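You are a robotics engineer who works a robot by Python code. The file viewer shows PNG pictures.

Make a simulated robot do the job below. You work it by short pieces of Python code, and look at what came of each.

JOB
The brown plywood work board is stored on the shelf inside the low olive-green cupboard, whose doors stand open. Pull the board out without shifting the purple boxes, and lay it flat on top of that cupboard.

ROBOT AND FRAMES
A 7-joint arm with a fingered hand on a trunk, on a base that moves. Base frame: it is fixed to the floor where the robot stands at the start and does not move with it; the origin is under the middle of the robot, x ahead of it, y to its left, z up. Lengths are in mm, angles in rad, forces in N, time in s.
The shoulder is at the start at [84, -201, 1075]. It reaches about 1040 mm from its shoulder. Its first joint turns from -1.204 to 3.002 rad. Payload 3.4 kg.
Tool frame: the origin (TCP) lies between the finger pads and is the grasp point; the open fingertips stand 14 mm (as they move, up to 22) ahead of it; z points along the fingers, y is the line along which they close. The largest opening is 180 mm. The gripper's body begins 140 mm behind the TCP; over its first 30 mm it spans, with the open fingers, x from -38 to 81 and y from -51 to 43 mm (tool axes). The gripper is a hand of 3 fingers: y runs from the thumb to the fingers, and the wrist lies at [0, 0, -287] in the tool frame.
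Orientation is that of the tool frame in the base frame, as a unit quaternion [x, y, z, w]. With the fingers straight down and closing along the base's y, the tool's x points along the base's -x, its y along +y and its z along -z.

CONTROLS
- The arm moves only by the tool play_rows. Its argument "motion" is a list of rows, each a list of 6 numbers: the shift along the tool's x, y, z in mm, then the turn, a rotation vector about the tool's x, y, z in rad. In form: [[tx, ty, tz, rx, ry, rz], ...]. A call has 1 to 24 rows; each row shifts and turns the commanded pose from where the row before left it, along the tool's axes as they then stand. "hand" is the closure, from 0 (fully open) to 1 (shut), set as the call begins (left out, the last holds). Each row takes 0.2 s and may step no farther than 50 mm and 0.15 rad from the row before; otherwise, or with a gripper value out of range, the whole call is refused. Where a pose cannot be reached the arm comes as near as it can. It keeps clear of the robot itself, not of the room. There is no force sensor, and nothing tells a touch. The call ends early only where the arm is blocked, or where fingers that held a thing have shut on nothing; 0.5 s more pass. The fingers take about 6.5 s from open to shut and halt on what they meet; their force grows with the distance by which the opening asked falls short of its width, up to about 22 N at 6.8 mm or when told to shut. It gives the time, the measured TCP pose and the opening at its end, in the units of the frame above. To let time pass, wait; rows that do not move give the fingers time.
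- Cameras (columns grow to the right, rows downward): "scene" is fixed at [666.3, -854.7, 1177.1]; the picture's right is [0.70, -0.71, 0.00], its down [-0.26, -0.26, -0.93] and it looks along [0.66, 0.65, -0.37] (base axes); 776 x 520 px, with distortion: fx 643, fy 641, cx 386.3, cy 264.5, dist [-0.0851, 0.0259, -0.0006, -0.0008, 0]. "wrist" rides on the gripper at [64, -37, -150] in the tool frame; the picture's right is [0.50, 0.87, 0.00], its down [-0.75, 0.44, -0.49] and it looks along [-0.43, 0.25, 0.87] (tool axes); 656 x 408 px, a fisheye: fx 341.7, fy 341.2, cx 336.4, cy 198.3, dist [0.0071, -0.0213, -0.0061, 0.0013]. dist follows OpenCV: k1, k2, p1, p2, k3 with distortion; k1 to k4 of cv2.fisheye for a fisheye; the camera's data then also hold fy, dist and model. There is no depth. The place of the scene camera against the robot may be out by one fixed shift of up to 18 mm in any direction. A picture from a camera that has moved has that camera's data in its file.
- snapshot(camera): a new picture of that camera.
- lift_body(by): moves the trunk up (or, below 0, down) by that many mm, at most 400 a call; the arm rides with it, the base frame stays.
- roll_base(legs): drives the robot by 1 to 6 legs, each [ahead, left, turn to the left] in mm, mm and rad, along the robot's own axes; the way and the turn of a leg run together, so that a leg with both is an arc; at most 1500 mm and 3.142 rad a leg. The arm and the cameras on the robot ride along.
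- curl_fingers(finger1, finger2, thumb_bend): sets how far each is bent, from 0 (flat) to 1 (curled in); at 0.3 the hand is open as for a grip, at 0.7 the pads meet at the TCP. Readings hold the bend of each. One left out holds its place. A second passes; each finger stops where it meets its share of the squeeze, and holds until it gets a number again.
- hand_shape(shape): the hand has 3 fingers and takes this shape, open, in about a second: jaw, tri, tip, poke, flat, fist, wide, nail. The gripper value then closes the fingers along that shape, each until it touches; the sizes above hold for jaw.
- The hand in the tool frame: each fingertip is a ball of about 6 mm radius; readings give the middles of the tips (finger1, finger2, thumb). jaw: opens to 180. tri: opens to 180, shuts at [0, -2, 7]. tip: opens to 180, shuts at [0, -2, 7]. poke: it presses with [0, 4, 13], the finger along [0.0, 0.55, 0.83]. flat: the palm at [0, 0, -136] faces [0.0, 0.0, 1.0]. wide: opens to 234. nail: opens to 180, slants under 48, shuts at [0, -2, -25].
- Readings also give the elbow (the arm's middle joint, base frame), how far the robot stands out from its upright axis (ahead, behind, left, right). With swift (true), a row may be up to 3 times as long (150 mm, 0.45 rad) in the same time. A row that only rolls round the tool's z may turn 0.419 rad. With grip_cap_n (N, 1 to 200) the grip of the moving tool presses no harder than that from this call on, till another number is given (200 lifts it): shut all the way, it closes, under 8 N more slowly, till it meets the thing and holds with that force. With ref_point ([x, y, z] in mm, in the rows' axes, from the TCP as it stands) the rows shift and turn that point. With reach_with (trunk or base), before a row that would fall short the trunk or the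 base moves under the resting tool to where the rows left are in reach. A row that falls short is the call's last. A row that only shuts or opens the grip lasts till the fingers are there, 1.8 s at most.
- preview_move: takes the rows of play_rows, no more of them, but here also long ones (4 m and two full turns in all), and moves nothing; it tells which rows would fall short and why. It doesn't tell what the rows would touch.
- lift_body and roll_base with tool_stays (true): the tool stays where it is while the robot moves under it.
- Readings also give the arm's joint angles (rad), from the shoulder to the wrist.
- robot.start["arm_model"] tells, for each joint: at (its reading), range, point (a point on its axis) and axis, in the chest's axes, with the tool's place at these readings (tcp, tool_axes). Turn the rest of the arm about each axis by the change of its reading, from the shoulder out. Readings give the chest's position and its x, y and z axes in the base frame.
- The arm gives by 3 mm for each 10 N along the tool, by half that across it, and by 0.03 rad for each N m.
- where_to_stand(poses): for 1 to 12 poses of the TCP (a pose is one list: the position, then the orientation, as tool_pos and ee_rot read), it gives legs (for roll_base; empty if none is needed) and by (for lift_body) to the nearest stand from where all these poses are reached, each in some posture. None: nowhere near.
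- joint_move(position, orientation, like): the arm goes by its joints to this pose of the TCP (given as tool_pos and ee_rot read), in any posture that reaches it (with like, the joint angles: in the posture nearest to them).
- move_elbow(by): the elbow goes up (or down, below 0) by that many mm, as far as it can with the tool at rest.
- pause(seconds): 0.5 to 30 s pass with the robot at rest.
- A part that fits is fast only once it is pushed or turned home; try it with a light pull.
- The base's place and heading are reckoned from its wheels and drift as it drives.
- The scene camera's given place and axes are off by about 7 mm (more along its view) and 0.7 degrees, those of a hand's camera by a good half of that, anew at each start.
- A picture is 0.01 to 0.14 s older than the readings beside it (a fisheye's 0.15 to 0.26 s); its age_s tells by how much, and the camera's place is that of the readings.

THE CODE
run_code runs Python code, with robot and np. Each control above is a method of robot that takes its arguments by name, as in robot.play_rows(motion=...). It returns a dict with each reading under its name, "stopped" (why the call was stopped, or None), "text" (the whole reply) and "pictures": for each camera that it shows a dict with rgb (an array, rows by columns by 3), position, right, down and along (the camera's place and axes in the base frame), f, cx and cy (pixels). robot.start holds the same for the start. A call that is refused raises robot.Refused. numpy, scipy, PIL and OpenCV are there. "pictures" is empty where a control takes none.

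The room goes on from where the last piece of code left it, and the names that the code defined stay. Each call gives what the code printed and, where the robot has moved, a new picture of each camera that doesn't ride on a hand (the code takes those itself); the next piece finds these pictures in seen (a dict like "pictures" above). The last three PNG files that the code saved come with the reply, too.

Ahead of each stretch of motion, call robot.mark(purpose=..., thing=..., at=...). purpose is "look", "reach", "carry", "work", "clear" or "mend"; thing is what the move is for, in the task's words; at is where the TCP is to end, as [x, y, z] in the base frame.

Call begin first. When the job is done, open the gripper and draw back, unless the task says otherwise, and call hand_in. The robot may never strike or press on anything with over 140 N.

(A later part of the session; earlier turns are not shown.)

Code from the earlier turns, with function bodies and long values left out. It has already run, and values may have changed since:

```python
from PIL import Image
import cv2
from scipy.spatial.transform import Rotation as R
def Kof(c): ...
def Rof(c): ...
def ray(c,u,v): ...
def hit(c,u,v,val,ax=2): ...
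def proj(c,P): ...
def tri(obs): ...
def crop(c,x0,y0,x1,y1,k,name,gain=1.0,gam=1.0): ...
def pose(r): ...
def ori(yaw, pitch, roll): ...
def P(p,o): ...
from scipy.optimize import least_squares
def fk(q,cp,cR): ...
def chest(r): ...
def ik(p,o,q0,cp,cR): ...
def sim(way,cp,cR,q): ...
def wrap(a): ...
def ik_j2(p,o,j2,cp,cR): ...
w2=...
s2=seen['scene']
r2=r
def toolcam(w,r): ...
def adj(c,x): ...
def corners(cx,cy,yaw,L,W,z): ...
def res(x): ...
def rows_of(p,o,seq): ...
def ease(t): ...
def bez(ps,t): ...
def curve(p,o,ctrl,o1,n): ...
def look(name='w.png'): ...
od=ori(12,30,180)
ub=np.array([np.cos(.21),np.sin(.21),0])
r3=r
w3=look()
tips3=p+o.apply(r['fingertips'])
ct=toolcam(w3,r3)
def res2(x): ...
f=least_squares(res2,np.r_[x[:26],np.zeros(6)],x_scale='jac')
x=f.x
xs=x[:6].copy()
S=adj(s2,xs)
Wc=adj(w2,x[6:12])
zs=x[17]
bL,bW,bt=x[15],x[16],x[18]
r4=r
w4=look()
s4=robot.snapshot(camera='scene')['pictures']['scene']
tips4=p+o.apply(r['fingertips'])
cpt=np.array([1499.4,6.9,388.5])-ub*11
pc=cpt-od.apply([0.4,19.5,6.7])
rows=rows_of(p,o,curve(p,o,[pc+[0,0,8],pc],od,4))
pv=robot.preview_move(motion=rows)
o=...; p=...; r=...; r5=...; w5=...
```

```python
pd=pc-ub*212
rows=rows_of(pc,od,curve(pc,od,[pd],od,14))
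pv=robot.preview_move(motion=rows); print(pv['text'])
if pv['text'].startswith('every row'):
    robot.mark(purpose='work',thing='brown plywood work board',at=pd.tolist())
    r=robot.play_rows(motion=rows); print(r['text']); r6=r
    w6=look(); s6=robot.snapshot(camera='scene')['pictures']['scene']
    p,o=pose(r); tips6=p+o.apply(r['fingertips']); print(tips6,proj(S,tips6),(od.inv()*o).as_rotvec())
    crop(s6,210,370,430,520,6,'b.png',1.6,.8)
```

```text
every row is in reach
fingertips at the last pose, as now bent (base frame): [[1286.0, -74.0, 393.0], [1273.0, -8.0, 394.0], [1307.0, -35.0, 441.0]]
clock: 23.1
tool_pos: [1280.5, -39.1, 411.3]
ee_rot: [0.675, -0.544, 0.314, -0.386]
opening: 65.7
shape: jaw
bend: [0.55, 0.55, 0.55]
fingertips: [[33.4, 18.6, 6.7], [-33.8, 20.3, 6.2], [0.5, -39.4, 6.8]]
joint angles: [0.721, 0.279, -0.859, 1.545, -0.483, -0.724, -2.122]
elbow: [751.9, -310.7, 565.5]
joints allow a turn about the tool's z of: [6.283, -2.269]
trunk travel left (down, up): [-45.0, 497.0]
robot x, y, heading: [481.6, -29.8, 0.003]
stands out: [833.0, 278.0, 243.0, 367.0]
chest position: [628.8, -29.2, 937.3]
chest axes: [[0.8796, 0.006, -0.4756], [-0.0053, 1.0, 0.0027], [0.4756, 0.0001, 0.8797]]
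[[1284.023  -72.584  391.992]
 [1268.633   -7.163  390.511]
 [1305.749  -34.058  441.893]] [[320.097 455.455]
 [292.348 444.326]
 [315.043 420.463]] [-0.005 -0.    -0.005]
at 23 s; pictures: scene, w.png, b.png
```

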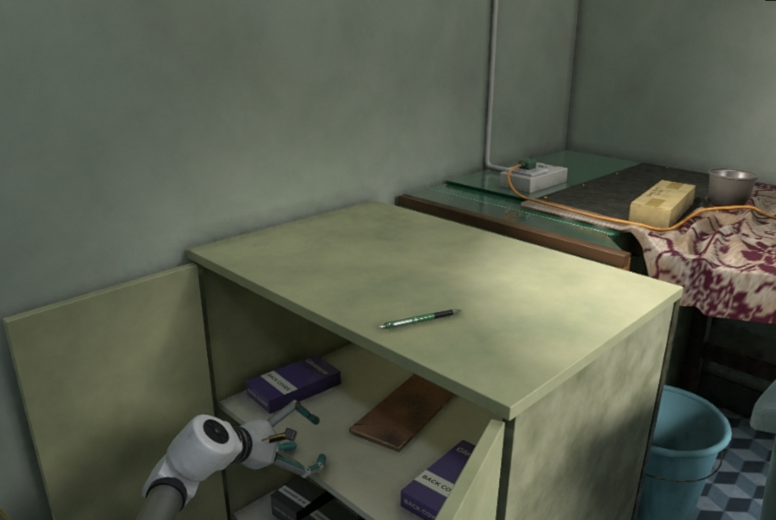

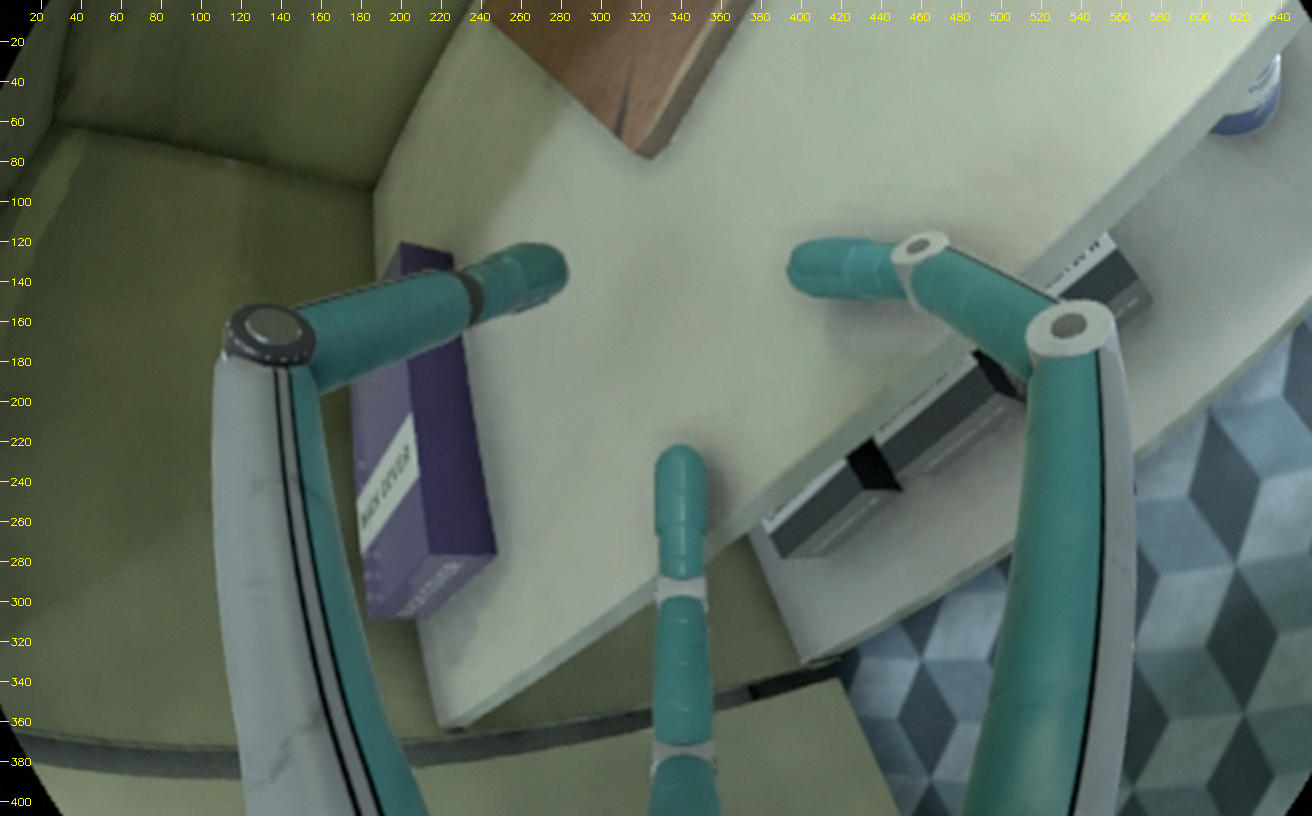

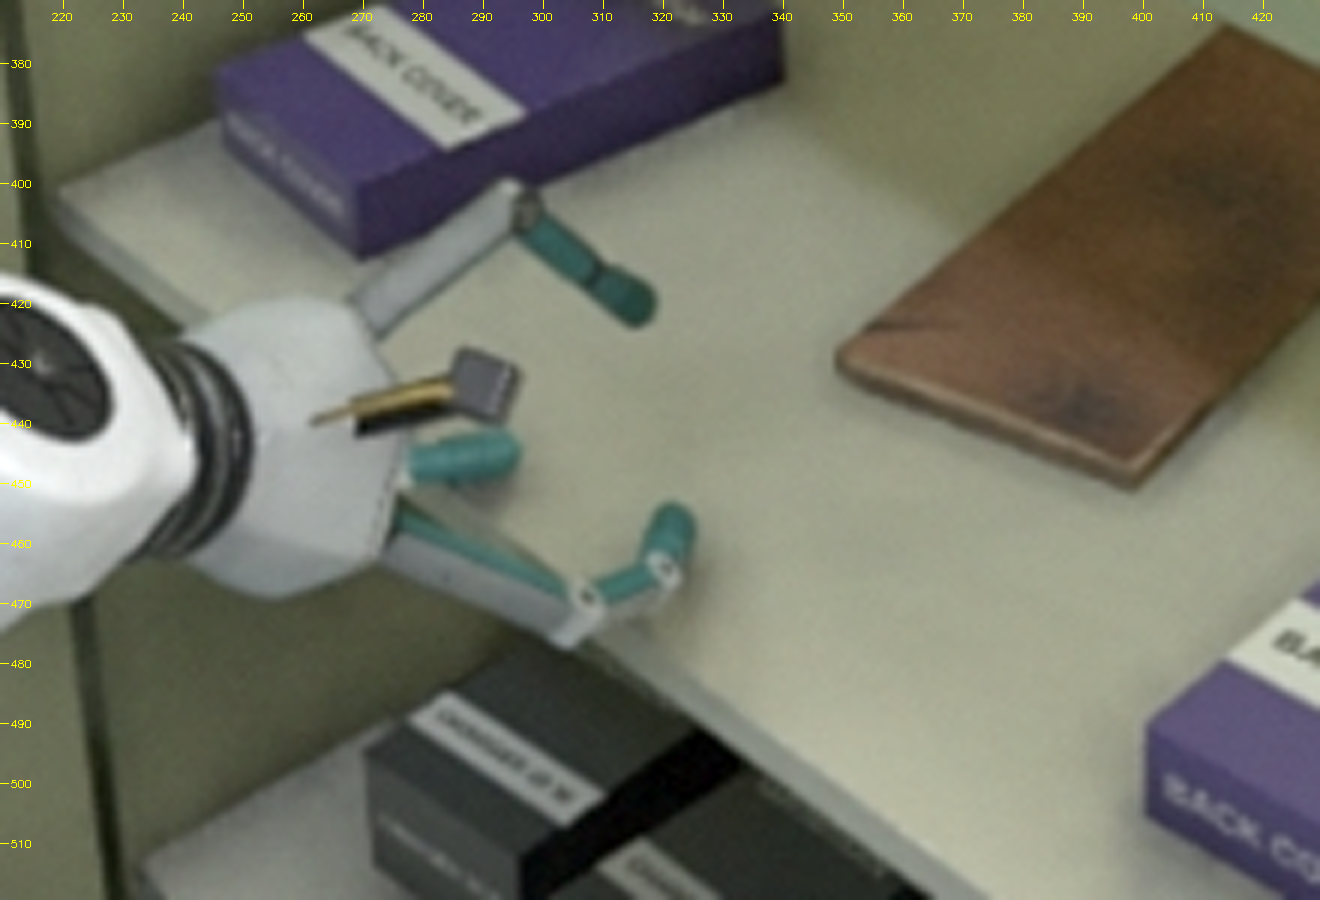

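```python
def fitboard(obs,z,x0=(1500,-50,.2)):
    def f(y):
        C=corners(*y,bL,bW,z); return np.concatenate([(proj(c,C[i])[0]-uv) for c,i,uv in obs])
    g=least_squares(f,x0,x_scale='jac'); return g.x,g.fun
W6=adj(w6,x[6:12])
b,e=fitboard([(S,0,(348.5,429)),(S,1,(398.5,448)),(S,3,(413.5,373))],zs+bt); print(b,e); print(corners(*b,bL,bW,zs+bt))
print(tri([(S,348.5,429),(W6,318,77)]),tri([(S,349,432.5),(W6,325,80)]))
print('right box',hit(S,400.5,506,zs),hit(S,400.5,491,zs+33),hit(S,463,440,zs+33))
print('shelf corner',tri([(S,218.5,402),(W6,219,364),(Wc,272.7,293.3)]))
print('box corner',tri([(S,269.8,413),(W6,248.5,277),(Wc,303,218)]))
print('back corner',tri([(W6,186,94),(Wc,229,96),(adj(w3,x[6:12]),222,157)]))
crop(s6,320,340,500,520,6,'b.png',1.6,.8)
crop(w6,300,80,600,408,3,'a.png',1.2,.8)
crop(w5,300,80,600,408,3,'c.png',1.5,.8)
```

```text
[1535.174  -65.282    0.246] [-0.766  1.403  0.056  1.304  0.832 -4.032]
[[1381.947  -42.727  384.696]
 [1410.777 -157.546  384.696]
 [1688.402  -87.837  384.696]
 [1659.572   26.982  384.696]]
(array([1387.885,  -38.402,  382.373]), [np.float64(0.4213763092136127), np.float64(0.42137630921358926)]) (array([1389.448,  -37.992,  373.656]), [np.float64(0.36081320012246654), np.float64(0.36081320012218066)])
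right box [1306.028 -261.915  376.2  ] [1305.883 -261.104  409.2  ] [1496.07  -247.303  409.2  ]
shelf corner (array([1258.071,  244.539,  374.269]), [np.float64(0.9503288080077841), np.float64(0.24309349439005465), np.float64(1.1897987872312785)])
box corner (array([1312.835,  129.243,  374.001]), [np.float64(1.0444164252960197), np.float64(0.9607386435798971), np.float64(0.44638141144395044)])
back corner (array([1760.295,  250.428,  366.898]), [np.float64(3.6017894890478512), np.float64(1.6601161683483936), np.float64(2.9160170026335765)])
at 23 s; pictures: b.png, a.png, c.png
```

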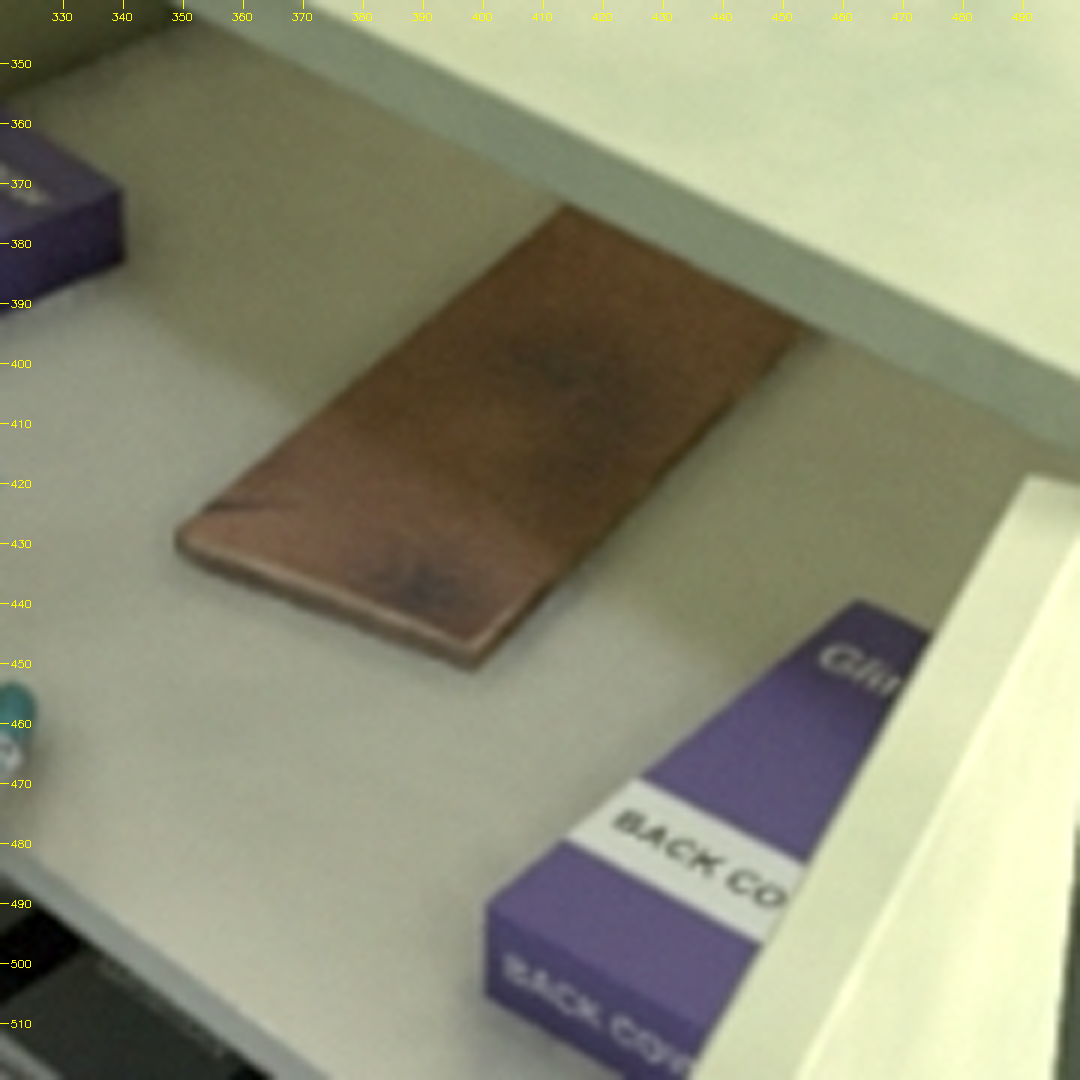

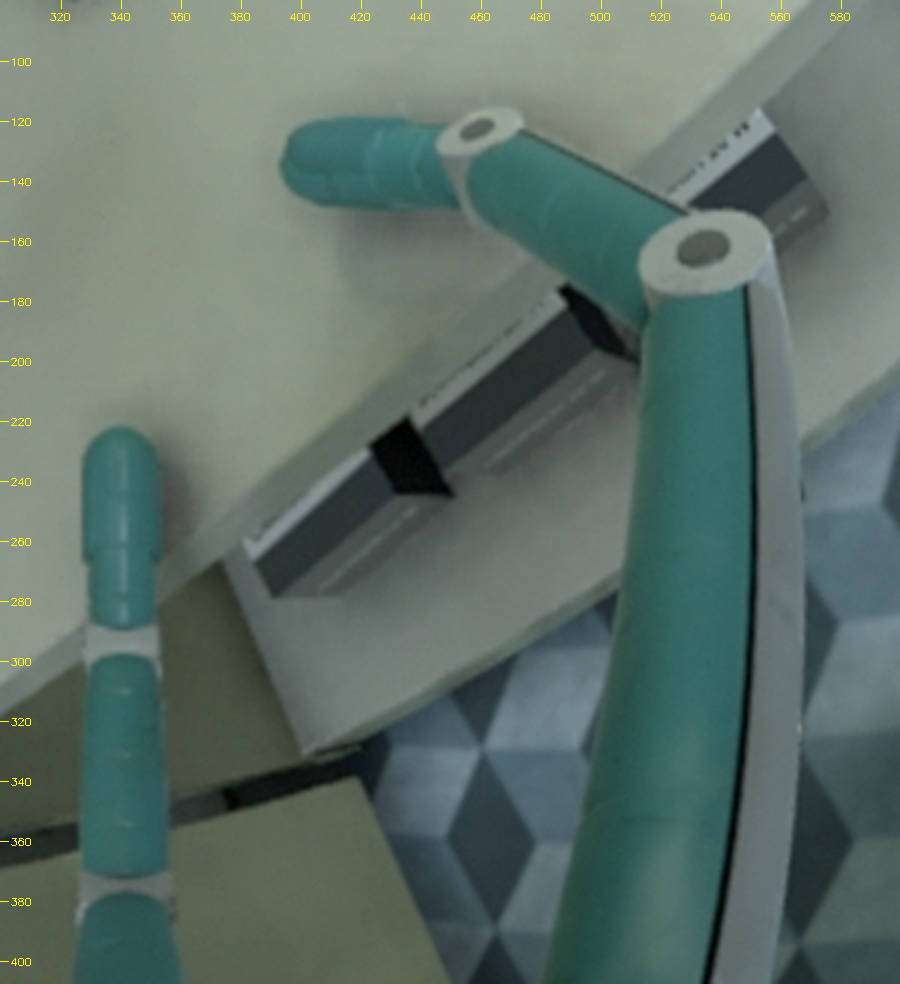

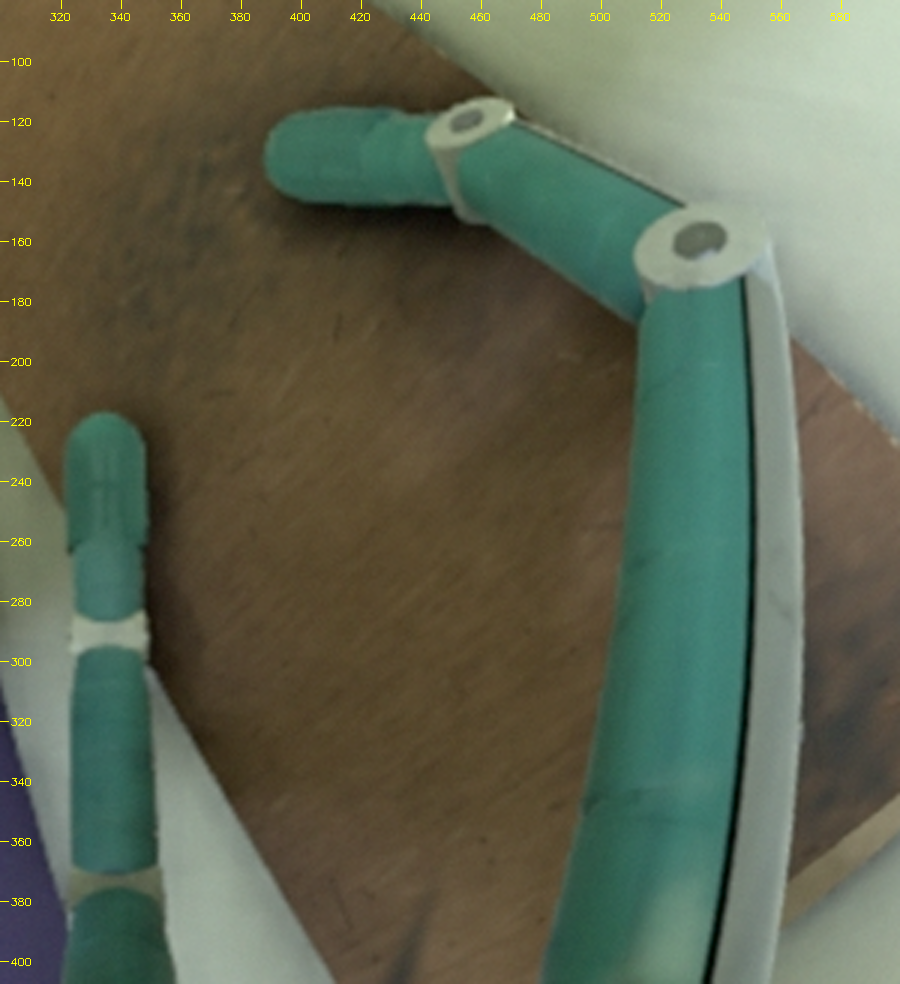

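```python
def sheet(items,name,h=24,k=7,cols=4):
    tiles=[]
    for lab,c,(u,v) in items:
        u0,v0=int(round(u))-h,int(round(v))-h
        im=cv2.copyMakeBorder(c['rgb'],60,60,60,60,cv2.BORDER_CONSTANT)[v0+60:v0+60+2*h,u0+60:u0+60+2*h].astype(float)
        im=(im/ max(60,np.percentile(im,99))).clip(0,1)**.85*255
        im=cv2.resize(im.astype(np.uint8),None,fx=k,fy=k,interpolation=cv2.INTER_CUBIC)
        X,Y=int((u-u0+.5)*k),int((v-v0+.5)*k); cv2.drawMarker(im,(X,Y),(255,0,0),cv2.MARKER_CROSS,2*k,1)
        cv2.putText(im,'%s %.1f,%.1f'%(lab,u,v),(3,14),0,.45,(255,255,0)); im[-1]=255; im[:,-1]=255; tiles.append(im)
    while len(tiles)%cols: tiles.append(tiles[0]*0)
    Image.fromarray(np.vstack([np.hstack(tiles[i:i+cols]) for i in range(0,len(tiles),cols)])).save(name)
sheet([('f1',w2,(503,85)),('f2',w2,(339,300)),('th',w2,(173,88)),('f1',w3,(408,135)),('f2',w3,(339,231)),('th',w3,(269,136)),('f1',w6,(408,133)),('f2',w6,(340,234)),
('bd',w6,(318,77)),('sh',w6,(219,364)),('bx',w6,(248.5,277)),('bxt',w6,(215,276))],'a.png')
sheet([('3',w3,(342,34)),('3',w3,(282,141)),('3',w3,(652,290)),('3',w3,(318,269.5)),('4',w4,(334,27)),('4',w4,(305,283)),('4',w4,(265,283)),('5',w5,(319,17)),('5',w5,(289,265)),('5',w5,(249,264)),('6',w6,(200,120)),('6',w6,(226,126))],'b.png')
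```

```text
at 23 s; pictures: a.png, b.png
```

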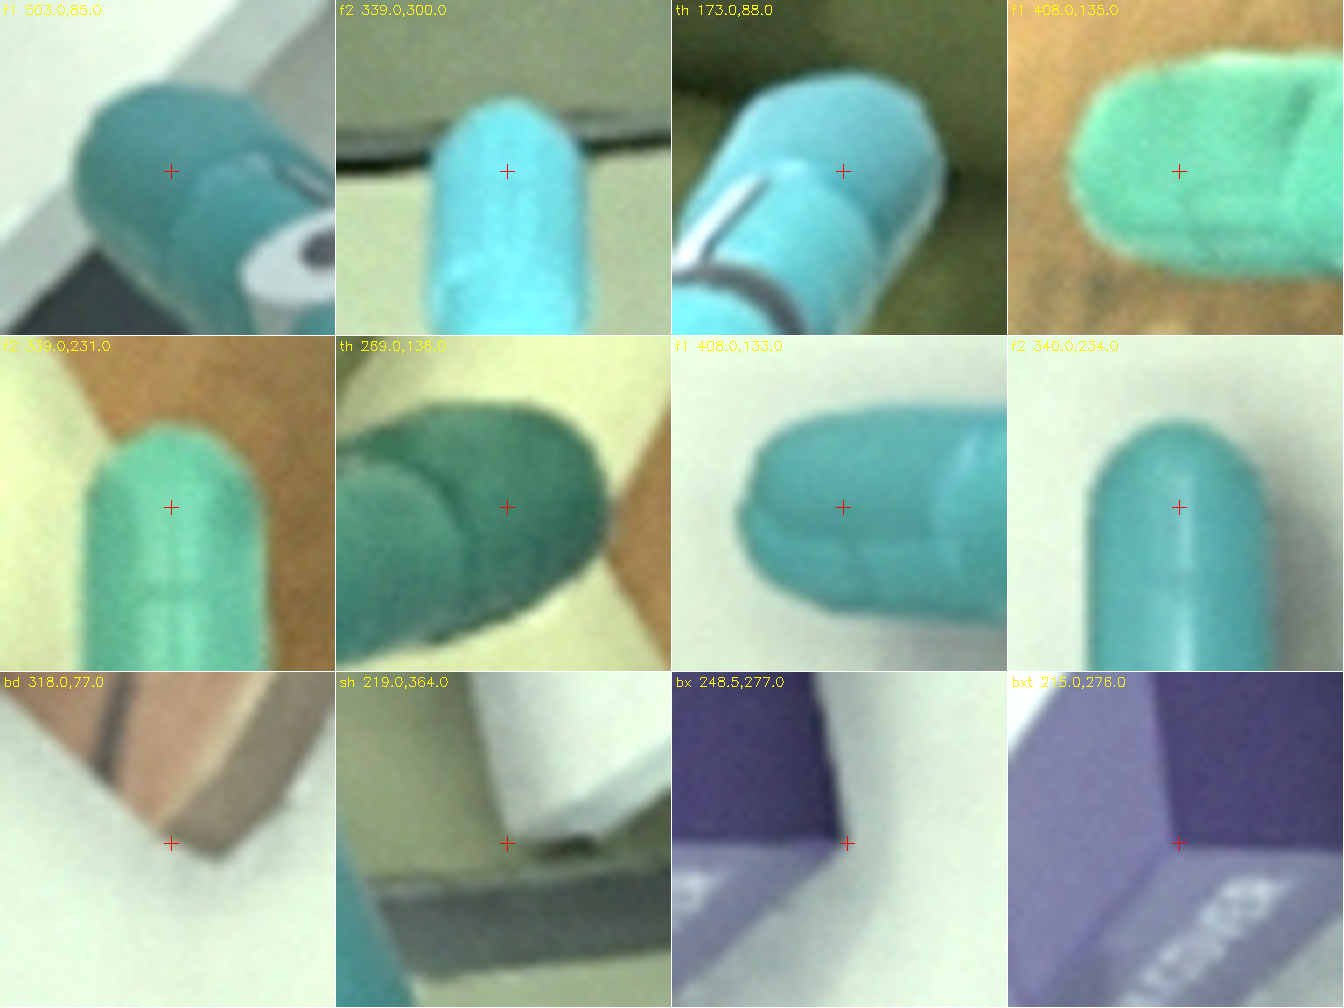

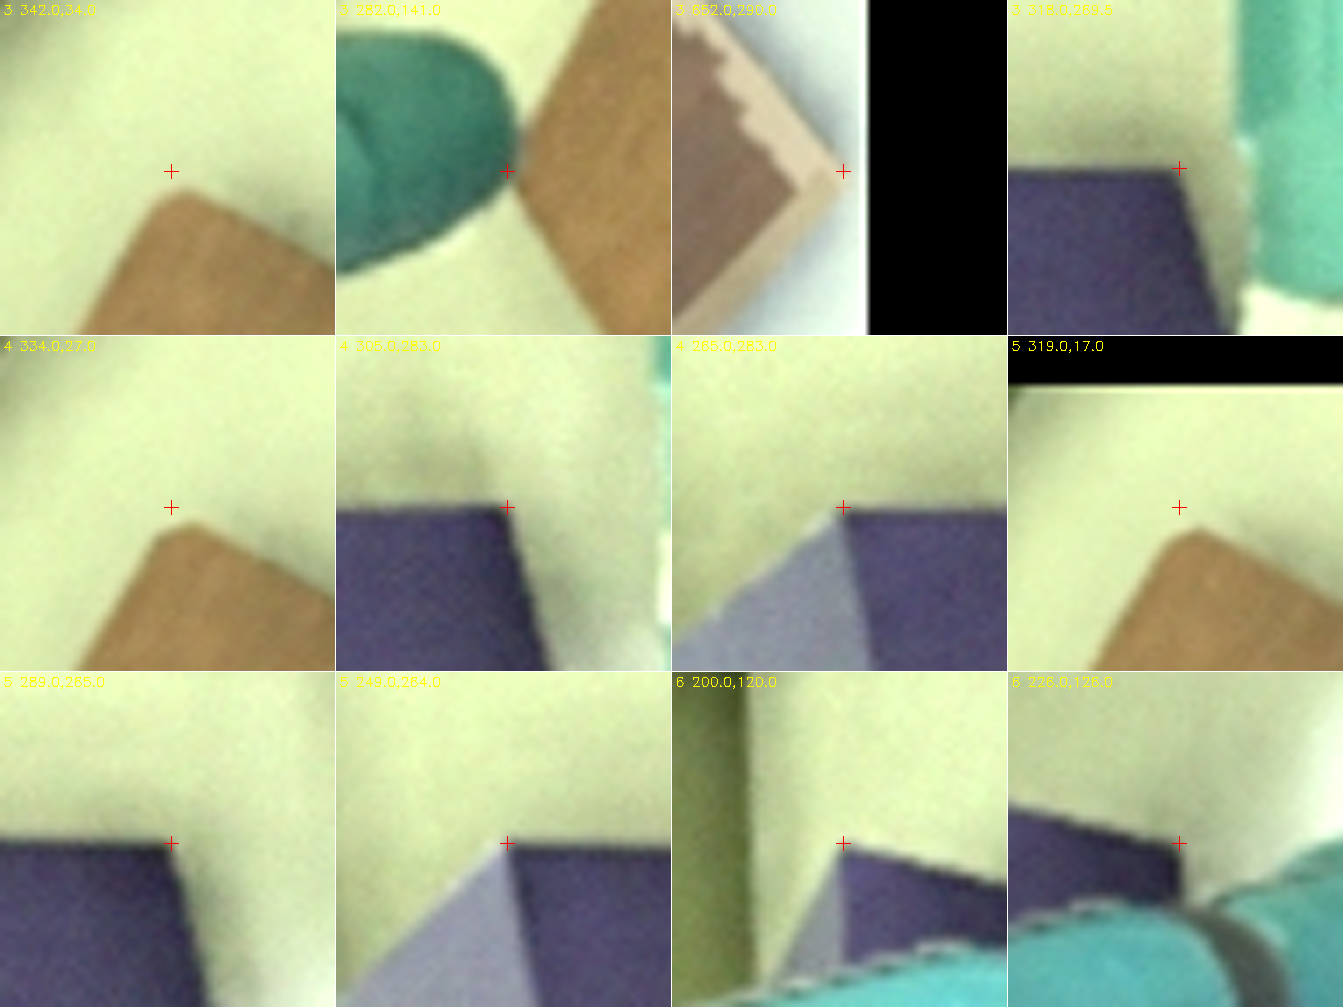

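```python
WS=[(w2,r2),(w3,r3),(w4,r4),(w5,r5),(w6,r6)]
Mn=R.from_matrix([Rof(toolcam(w,rr)) for w,rr in WS]).mean(); tn=np.array([64,-37,-150.])
def wcam(w,rr,m,d=np.zeros(6)):
    p,o=pose(rr); o2=R.from_matrix(Rof(w))*Mn.inv(); p2=w['position']-o2.apply(tn)
    o=R.from_rotvec(d[3:])*R.concatenate([o,o2]).mean(); p=(p+p2)/2+d[:3]
    c=dict(w); c['position']=p+o.apply(tn+m[:3]); M=(o*R.from_rotvec(m[3:6])*Mn).as_matrix()
    c['right'],c['down'],c['along']=M.T; return c,p,o
def res3(y):
    S=adj(s2,y[0:6]); m=y[6:12]; cx,cy,yaw,L,W,zs,t=y[12:19]; h=y[25]
    C=corners(cx,cy,yaw,L,W,zs+t); D=corners(*y[26:29],L,W,zs+t); dn=np.array([0,0,t])
    A=[y[19],y[20],zs];At=[y[19],y[20],zs+h];B=[y[21],y[22],zs];Bt=[y[21],y[22],zs+h];E=[y[23],y[24],zs]
    K=[wcam(w,rr,m,y[29+6*i:35+6*i]) for i,(w,rr) in enumerate(WS)]
    T=[k[1]+k[2].apply(rr['fingertips']) for k,(w,rr) in zip(K,WS)]
    out=[]
    def ob(c,P,U,sg): out.append((proj(c,P)-np.array(U)).ravel()/sg)
    ob(S,[*C,C[1]-dn,A,At,B,Bt,E,D[0],D[1],D[1]-dn],[(309.3,421.3),(357,440.3),(426.3,379.3),(385.7,363),(357,444),(269.8,413),(269,400),(340.5,383),(339.7,371),(218.5,402),(348,428.3),(398.5,448),(398.5,451.7)],.6)
    ob(K[0][0],[*C,C[1]-dn,A,At,B,Bt,E],[(328.3,151),(378.7,63.7),(292.3,14.3),(262.7,68.3),(384.3,68),(303,218),(281,216),(275.7,119.3),(258.3,114),(272.7,293.3)],.7)
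    ob(K[1][0],[C[1],C[2],C[3],B,Bt],[(653,290.5),(342.8,34.8),(282.3,141.5),(317.8,269.7),(282.5,269)],.8)
    ob(K[2][0],[C[2],B,Bt],[(334.5,27.5),(305,283),(264.5,283)],.8)
    ob(K[3][0],[C[2],B,Bt],[(319.3,18.3),(289,265),(248.7,264)],.8)
    ob(K[4][0],[D[0],D[0]-dn,E,A,At,B,Bt],[(317,76),(325,80.3),(219,363.5),(248,277),(214.5,276.5),(226,127),(200,120.5)],.8)
    ob(K[0][0],T[0],[(503,85.5),(339,300.5),(173,88)],2); ob(K[1][0],T[1],[(407.5,134),(339.5,231.5),(269,136)],2)
    ob(S,T[0],[(301,464),(228.7,429),(287.3,364.3)],.7); ob(S,T[1],[(383.3,392),(356.5,382.5),(377.3,360.5)],.7)
    ob(S,T[2],[(386,396.7),(359.8,387.7),(380,365.3)],.7); ob(S,T[3],[(382.3,401.3),(356.3,392),(375.7,371.2)],.7); ob(S,T[4],[(321.7,457),(292.8,444.7),(315.3,420.5)],.7)
    return np.r_[np.concatenate(out),y[0:3]/10,y[3:6]/.01,m[:3]/2.5,m[3:]/.005,(y[29:].reshape(5,6)/[.8,.8,.8,.002,.002,.002]).ravel()]
g=least_squares(res3,np.r_[x[:6],np.zeros(6),x[12:26],b,np.zeros(30)],x_scale='jac'); y=g.x
print(y[:29],g.cost,len(g.fun)); print(np.sqrt(np.diag(np.linalg.inv(g.jac.T@g.jac)))[:29]); print(y[29:].reshape(5,6))
S=adj(s2,y[:6]); mount=y[6:12].copy(); zs=y[17]; bL,bW,bt=y[15],y[16],y[18]; b=y[26:29].copy()
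print(corners(*b,bL,bW,zs+bt)); print('side edge points',hit(S,413.5,373,zs+bt),hit(S,453,393,zs+bt),hit(wcam(w6,r6,mount,y[53:59])[0],242,1,zs+bt))
W6=wcam(w6,r6,mount,y[53:59])[0]
print('edge',hit(W6,420,211,zs),hit(W6,560,87,zs),hit(S,372,519,zs))
```

```text
[ -10.331    3.82    -9.537   -0.003   -0.013   -0.002   -1.506   -0.458
   -1.857   -0.001    0.004    0.005 1498.539    6.139    0.211  286.409
  117.784  377.651    8.543 1310.968  126.346 1499.684  111.785 1257.743
  242.107   33.682 1539.41   -65.787    0.22 ] 38.44064462430403 166
[3.605 4.182 4.224 0.003 0.003 0.003 0.686 0.644 1.001 0.002 0.003 0.003
 1.176 0.981 0.003 1.45  0.689 1.072 0.601 1.105 1.56  1.13  1.323 1.296
 2.426 0.422 1.612 2.257 0.014]
[[ 0.216 -0.043 -0.867 -0.001  0.001  0.   ]
 [-0.091  0.525  0.089 -0.    -0.001  0.   ]
 [-0.195  0.082  0.532 -0.    -0.    -0.   ]
 [-0.085  0.085  0.204 -0.     0.    -0.   ]
 [ 0.222 -0.674  0.104  0.001 -0.001 -0.   ]]
[[1386.795  -39.619  386.194]
 [1412.539 -154.555  386.194]
 [1692.024  -91.955  386.194]
 [1666.28    22.981  386.194]]
side edge points [1643.29    14.979  386.194] [1641.602 -105.355  386.194] [1666.34     9.283  386.194]
edge [1254.96   -52.897  377.651] [1253.388 -144.475  377.651] [1247.775 -249.468  377.651]
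at 23 s; pictures: none, as the robot has not moved
```

```python
og=ori(12.1,44,180); ub=np.array([np.cos(.211),np.sin(.211),0])
ne=np.array([1399.7,-97.1,0]); gm=ne+ub*45+[0,0,391.5]
pg=gm-og.apply([0.2,42.5,7]); print(pg)
p,o=pose(r)
seq=curve(p,o,[p+[20,-15,70],pg+[-45,-12,45],pg],og,18)
for i,(a,c) in enumerate(seq):
    rr=min(85,39+14*.2*(i+3)); print(i,(a+c.apply([rr*.866,rr/2,7])).round(),end='; ')
rows=rows_of(p,o,seq)
pv=robot.preview_move(motion=rows); print(pv['text'])
if pv['text'].startswith('every row'):
    robot.mark(purpose='mend',thing='brown plywood work board',at=pg.tolist())
    r=robot.play_rows(motion=rows,hand=0.122); print(r['text']); r7=r
    w7=look(); s7=robot.snapshot(camera='scene')['pictures']['scene']
    p,o=pose(r); tips7=p+o.apply(r['fingertips']); print(tips7,proj(S,tips7),(og.inv()*o).as_rotvec())
    crop(s7,230,300,480,480,5,'b.png',1.6,.8)
```

```text
[1467.604  -82.347  426.935]
0 [1285.  -82.  393.]; 1 [1288.  -86.  398.]; 2 [1292.  -91.  405.]; 3 [1298.  -97.  412.]; 4 [1307. -104.  418.]; 5 [1318. -111.  424.]; 6 [1332. -118.  428.]; 7 [1346. -126.  430.]; 8 [1362. -133.  430.]; 9 [1378. -140.  429.]; 10 [1394. -147.  426.]; 11 [1409. -152.  421.]; 12 [1423. -157.  416.]; 13 [1434. -160.  410.]; 14 [1443. -161.  404.]; 15 [1451. -161.  399.]; 16 [1456. -160.  395.]; 17 [1459. -159.  392.]; every row is in reach
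fingertips at the last pose, as now bent (base frame): [[1468.0, -119.0, 408.0], [1453.0, -52.0, 407.0], [1500.0, -77.0, 450.0]]
clock: 27.5
tool_pos: [1467.7, -83.8, 425.8]
ee_rot: [0.716, -0.577, 0.246, -0.305]
opening: 157.6
shape: jaw
bend: [0.35, 0.35, 0.35]
fingertips: [[74.1, 43.1, 6.4], [-74.0, 43.0, 6.6], [0.3, -85.8, 7.3]]
joint angles: [1.278, 0.173, -0.958, 0.981, 0.26, -0.726, -2.503]
elbow: [927.4, -264.7, 672.8]
joints allow a turn about the tool's z of: [6.283, -1.92]
trunk travel left (down, up): [-45.0, 497.0]
robot x, y, heading: [481.6, -29.8, 0.003]
stands out: [1058.0, 277.0, 243.0, 330.0]
chest position: [631.3, -30.0, 936.9]
chest axes: [[0.8793, 0.006, -0.4762], [-0.0053, 1.0, 0.0026], [0.4762, 0.0002, 0.8793]]
[[1458.782 -161.58   390.303]
 [1427.531  -16.815  390.191]
 [1530.978  -70.334  482.629]] [[416.984 437.508]
 [355.493 414.202]
 [408.882 367.583]] [ 0.003 -0.002 -0.002]
at 28 s; pictures: scene, w.png, b.png
```

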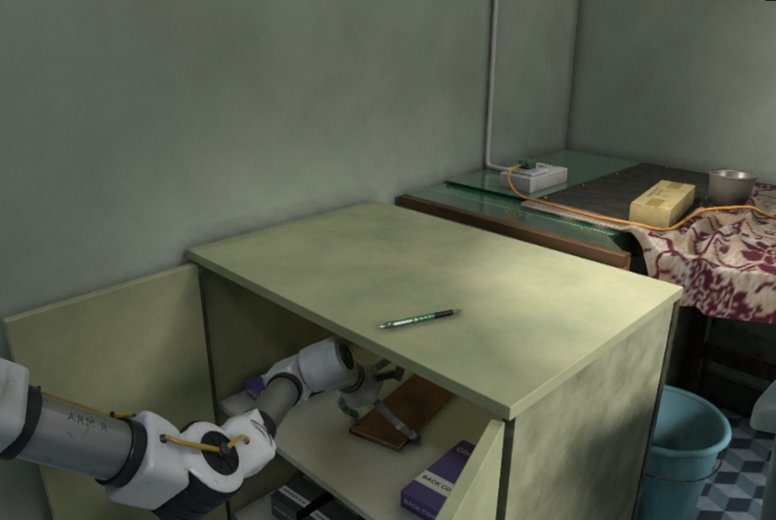

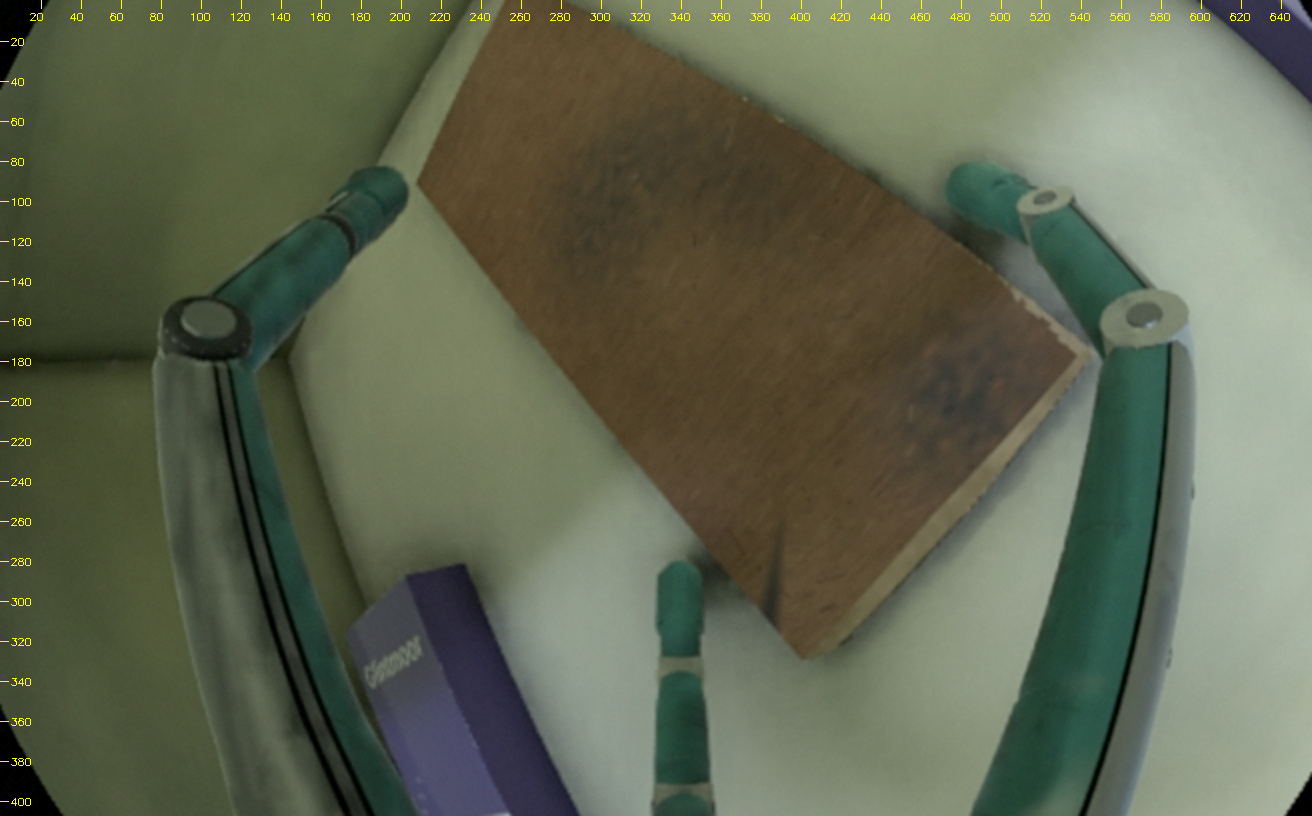

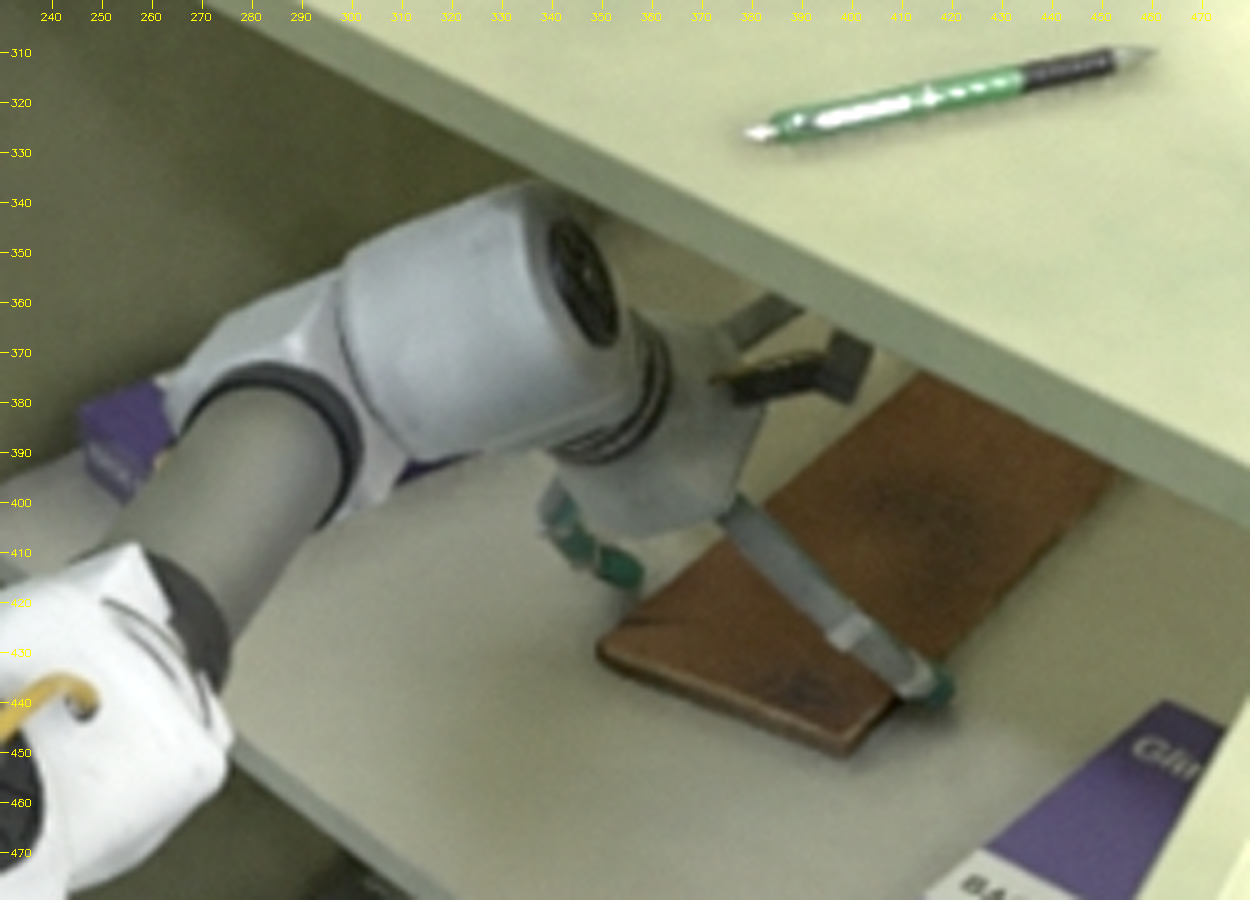

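```python
W7,p7,o7=wcam(w7,r7,mount)
c0,c1=hit(W7,402.5,330,zs+bt),hit(W7,547,174.5,zs+bt); vb=np.array([-ub[1],ub[0],0])
t7=p7+o7.apply(r7['fingertips']); off=((c0+c1)/2-(t7[0]+t7[1])/2)@vb
print(c0,c1,hit(W7,208,91,zs+bt),np.linalg.norm(c0-c1),off,t7)
off=float(np.clip(off,-4,4))
seq=[(pg+vb*off*k+[0,0,-d],og) for k,d in ((.5,4),(.9,7),(1,8.7),(1,9.8),(1,9.8),(1,9.8))]
pg2=seq[-1][0]
robot.mark(purpose='reach',thing='brown plywood work board',at=pg2.tolist())
r=robot.play_rows(motion=rows_of(pg,og,seq),hand=0.275); print(r['text']); r8=r
w8=look(); s8=robot.snapshot(camera='scene')['pictures']['scene']
p,o=pose(r); tips8=p+o.apply(r['fingertips']); print(pg2,tips8,proj(S,tips8),(og.inv()*o).as_rotvec())
crop(s8,320,370,470,470,8,'b.png',1.6,.8)
```

```text
[1386.127  -40.307  386.194] [1410.563 -158.254  386.194] [1667.306   17.148  386.194] 120.45200854684212 -0.8950944086414656 [[1458.883 -161.128  391.233]
 [1427.708  -16.346  391.214]
 [1531.236  -69.955  483.509]]
clock: 29.4
tool_pos: [1468.6, -83.2, 420.1]
ee_rot: [0.716, -0.578, 0.246, -0.306]
opening: 133.2
shape: jaw
bend: [0.39, 0.39, 0.41]
fingertips: [[65.9, 38.3, 6.1], [-65.2, 39.2, 7.3], [-0.3, -72.1, 6.8]]
joint angles: [1.279, 0.162, -0.962, 0.951, 0.26, -0.703, -2.503]
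elbow: [927.3, -262.3, 668.9]
joints allow a turn about the tool's z of: [6.283, -1.92]
trunk travel left (down, up): [-45.0, 497.0]
robot x, y, heading: [481.6, -29.8, 0.003]
stands out: [1049.0, 277.0, 243.0, 326.0]
chest position: [629.2, -28.4, 938.1]
chest axes: [[0.8801, 0.0058, -0.4748], [-0.0053, 1.0, 0.0024], [0.4748, 0.0004, 0.8801]]
[1467.791  -83.222  417.135] [[1460.929 -152.237  388.133]
 [1433.439  -24.05   386.845]
 [1522.112  -71.384  467.446]] [[414.184 435.937]
 [359.931 415.816]
 [406.201 375.586]] [ 0.004 -0.002 -0.   ]
at 29 s; pictures: scene, w.png, b.png
```

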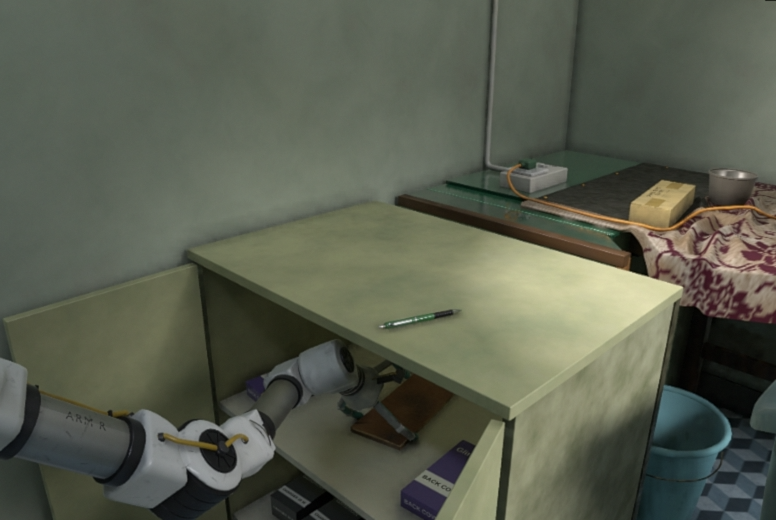

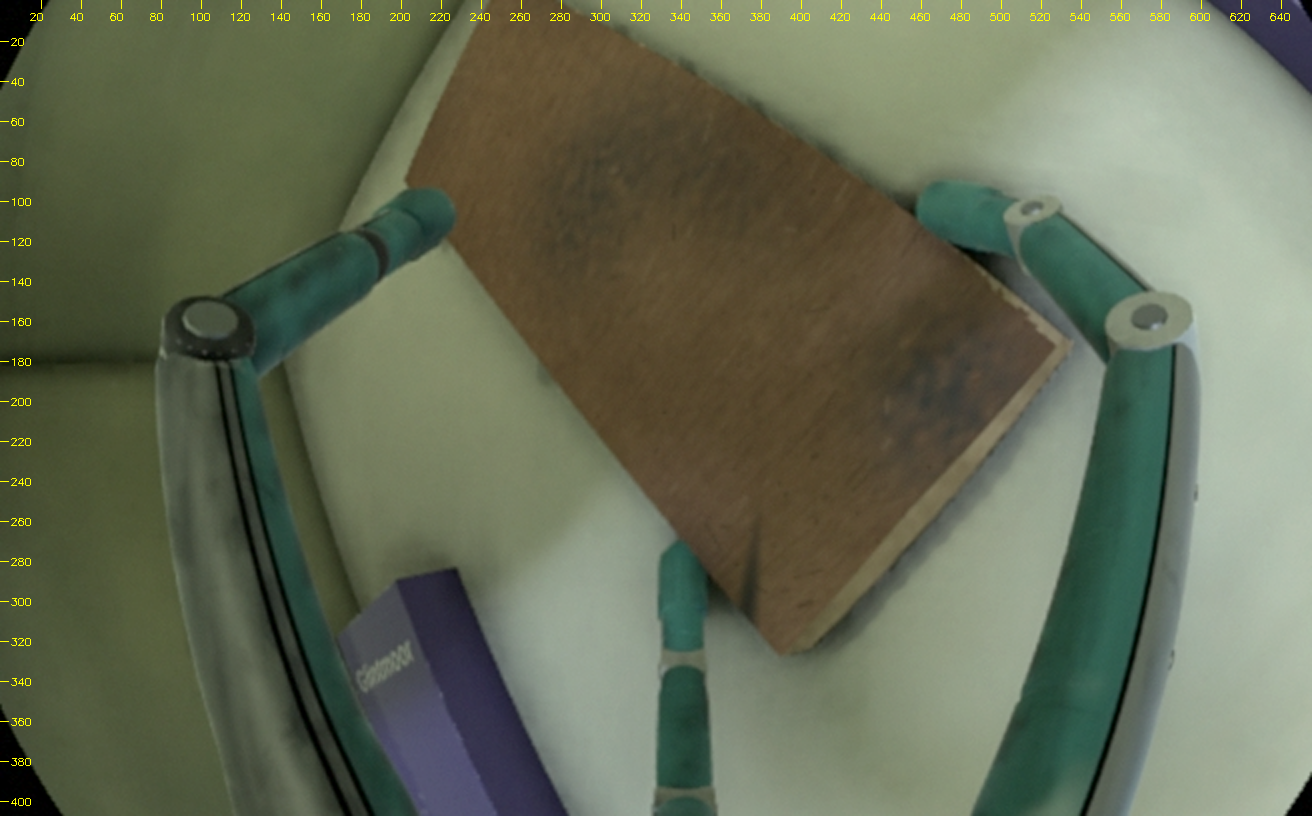

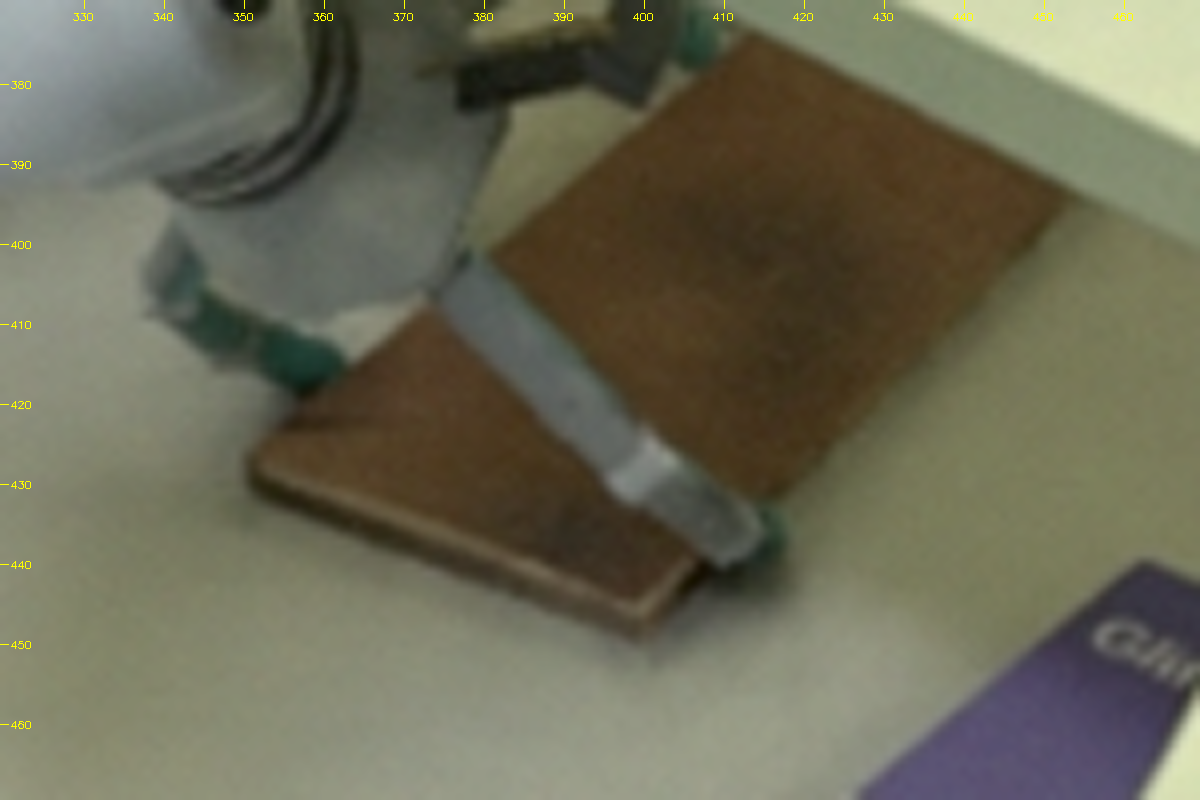

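```python
gl=np.array([0.3,38.7,6.7]); g0=pg2+og.apply(gl); print(g0)
seq=[];n=18
for i in range(1,n+1):
    t=ease(max(0,i-1)/(n-1)); yaw=12.1+(3-12.1)*(1-np.exp(-1.2*t))/(1-np.exp(-1.2))
    dz=[4,6][i-1] if i<3 else (6.5 if i<n-2 else {n-2:5,n-1:3,n:1.5}[i])
    oo=ori(yaw,44,180); seq.append((g0+[-255*t,-10*t,dz]-oo.apply(gl),oo))
pe,oe=seq[-1]
rows=rows_of(pg2,og,seq); pv=robot.preview_move(motion=rows); print(pv['text'])
if pv['text'].startswith('every row'):
    robot.mark(purpose='work',thing='brown plywood work board',at=pe.tolist())
    r=robot.play_rows(motion=rows); print(r['text']); r9=r
    w9=look(); s9=robot.snapshot(camera='scene')['pictures']['scene']
    p,o=pose(r); tips9=p+o.apply(r['fingertips']); print(pe,tips9,proj(S,tips9),(oe.inv()*o).as_rotvec())
    crop(s9,210,370,430,520,6,'b.png',1.6,.8)
```

```text
[1446.28   -88.14   384.642]
every row is in reach
fingertips at the last pose, as now bent (base frame): [[1195.0, -165.0, 386.0], [1189.0, -34.0, 386.0], [1269.0, -95.0, 465.0]]
clock: 33.7
tool_pos: [1213.8, -97.9, 419.7]
ee_rot: [0.668, -0.634, 0.266, -0.284]
opening: 132.0
shape: jaw
bend: [0.4, 0.4, 0.41]
fingertips: [[64.3, 36.1, 7.5], [-63.9, 36.1, 6.6], [-0.3, -72.1, 6.8]]
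joint angles: [0.709, 0.396, -0.897, 1.848, -0.23, -1.171, -2.154]
elbow: [741.6, -354.5, 577.4]
joints allow a turn about the tool's z of: [6.109, -2.094]
trunk travel left (down, up): [-45.0, 497.0]
robot x, y, heading: [481.6, -29.8, 0.003]
stands out: [794.0, 278.0, 243.0, 406.0]
chest position: [629.1, -29.1, 937.7]
chest axes: [[0.8803, 0.0061, -0.4744], [-0.0053, 1.0, 0.003], [0.4744, -0.0001, 0.8803]]
[1213.298  -96.686  418.635] [[1197.519 -163.03   388.284]
 [1189.928  -35.058  389.518]
 [1268.849  -94.835  466.657]] [[315.858 503.373]
 [267.83  470.172]
 [320.495 431.649]] [-0.003 -0.005  0.002]
at 34 s; pictures: scene, w.png, b.png
```

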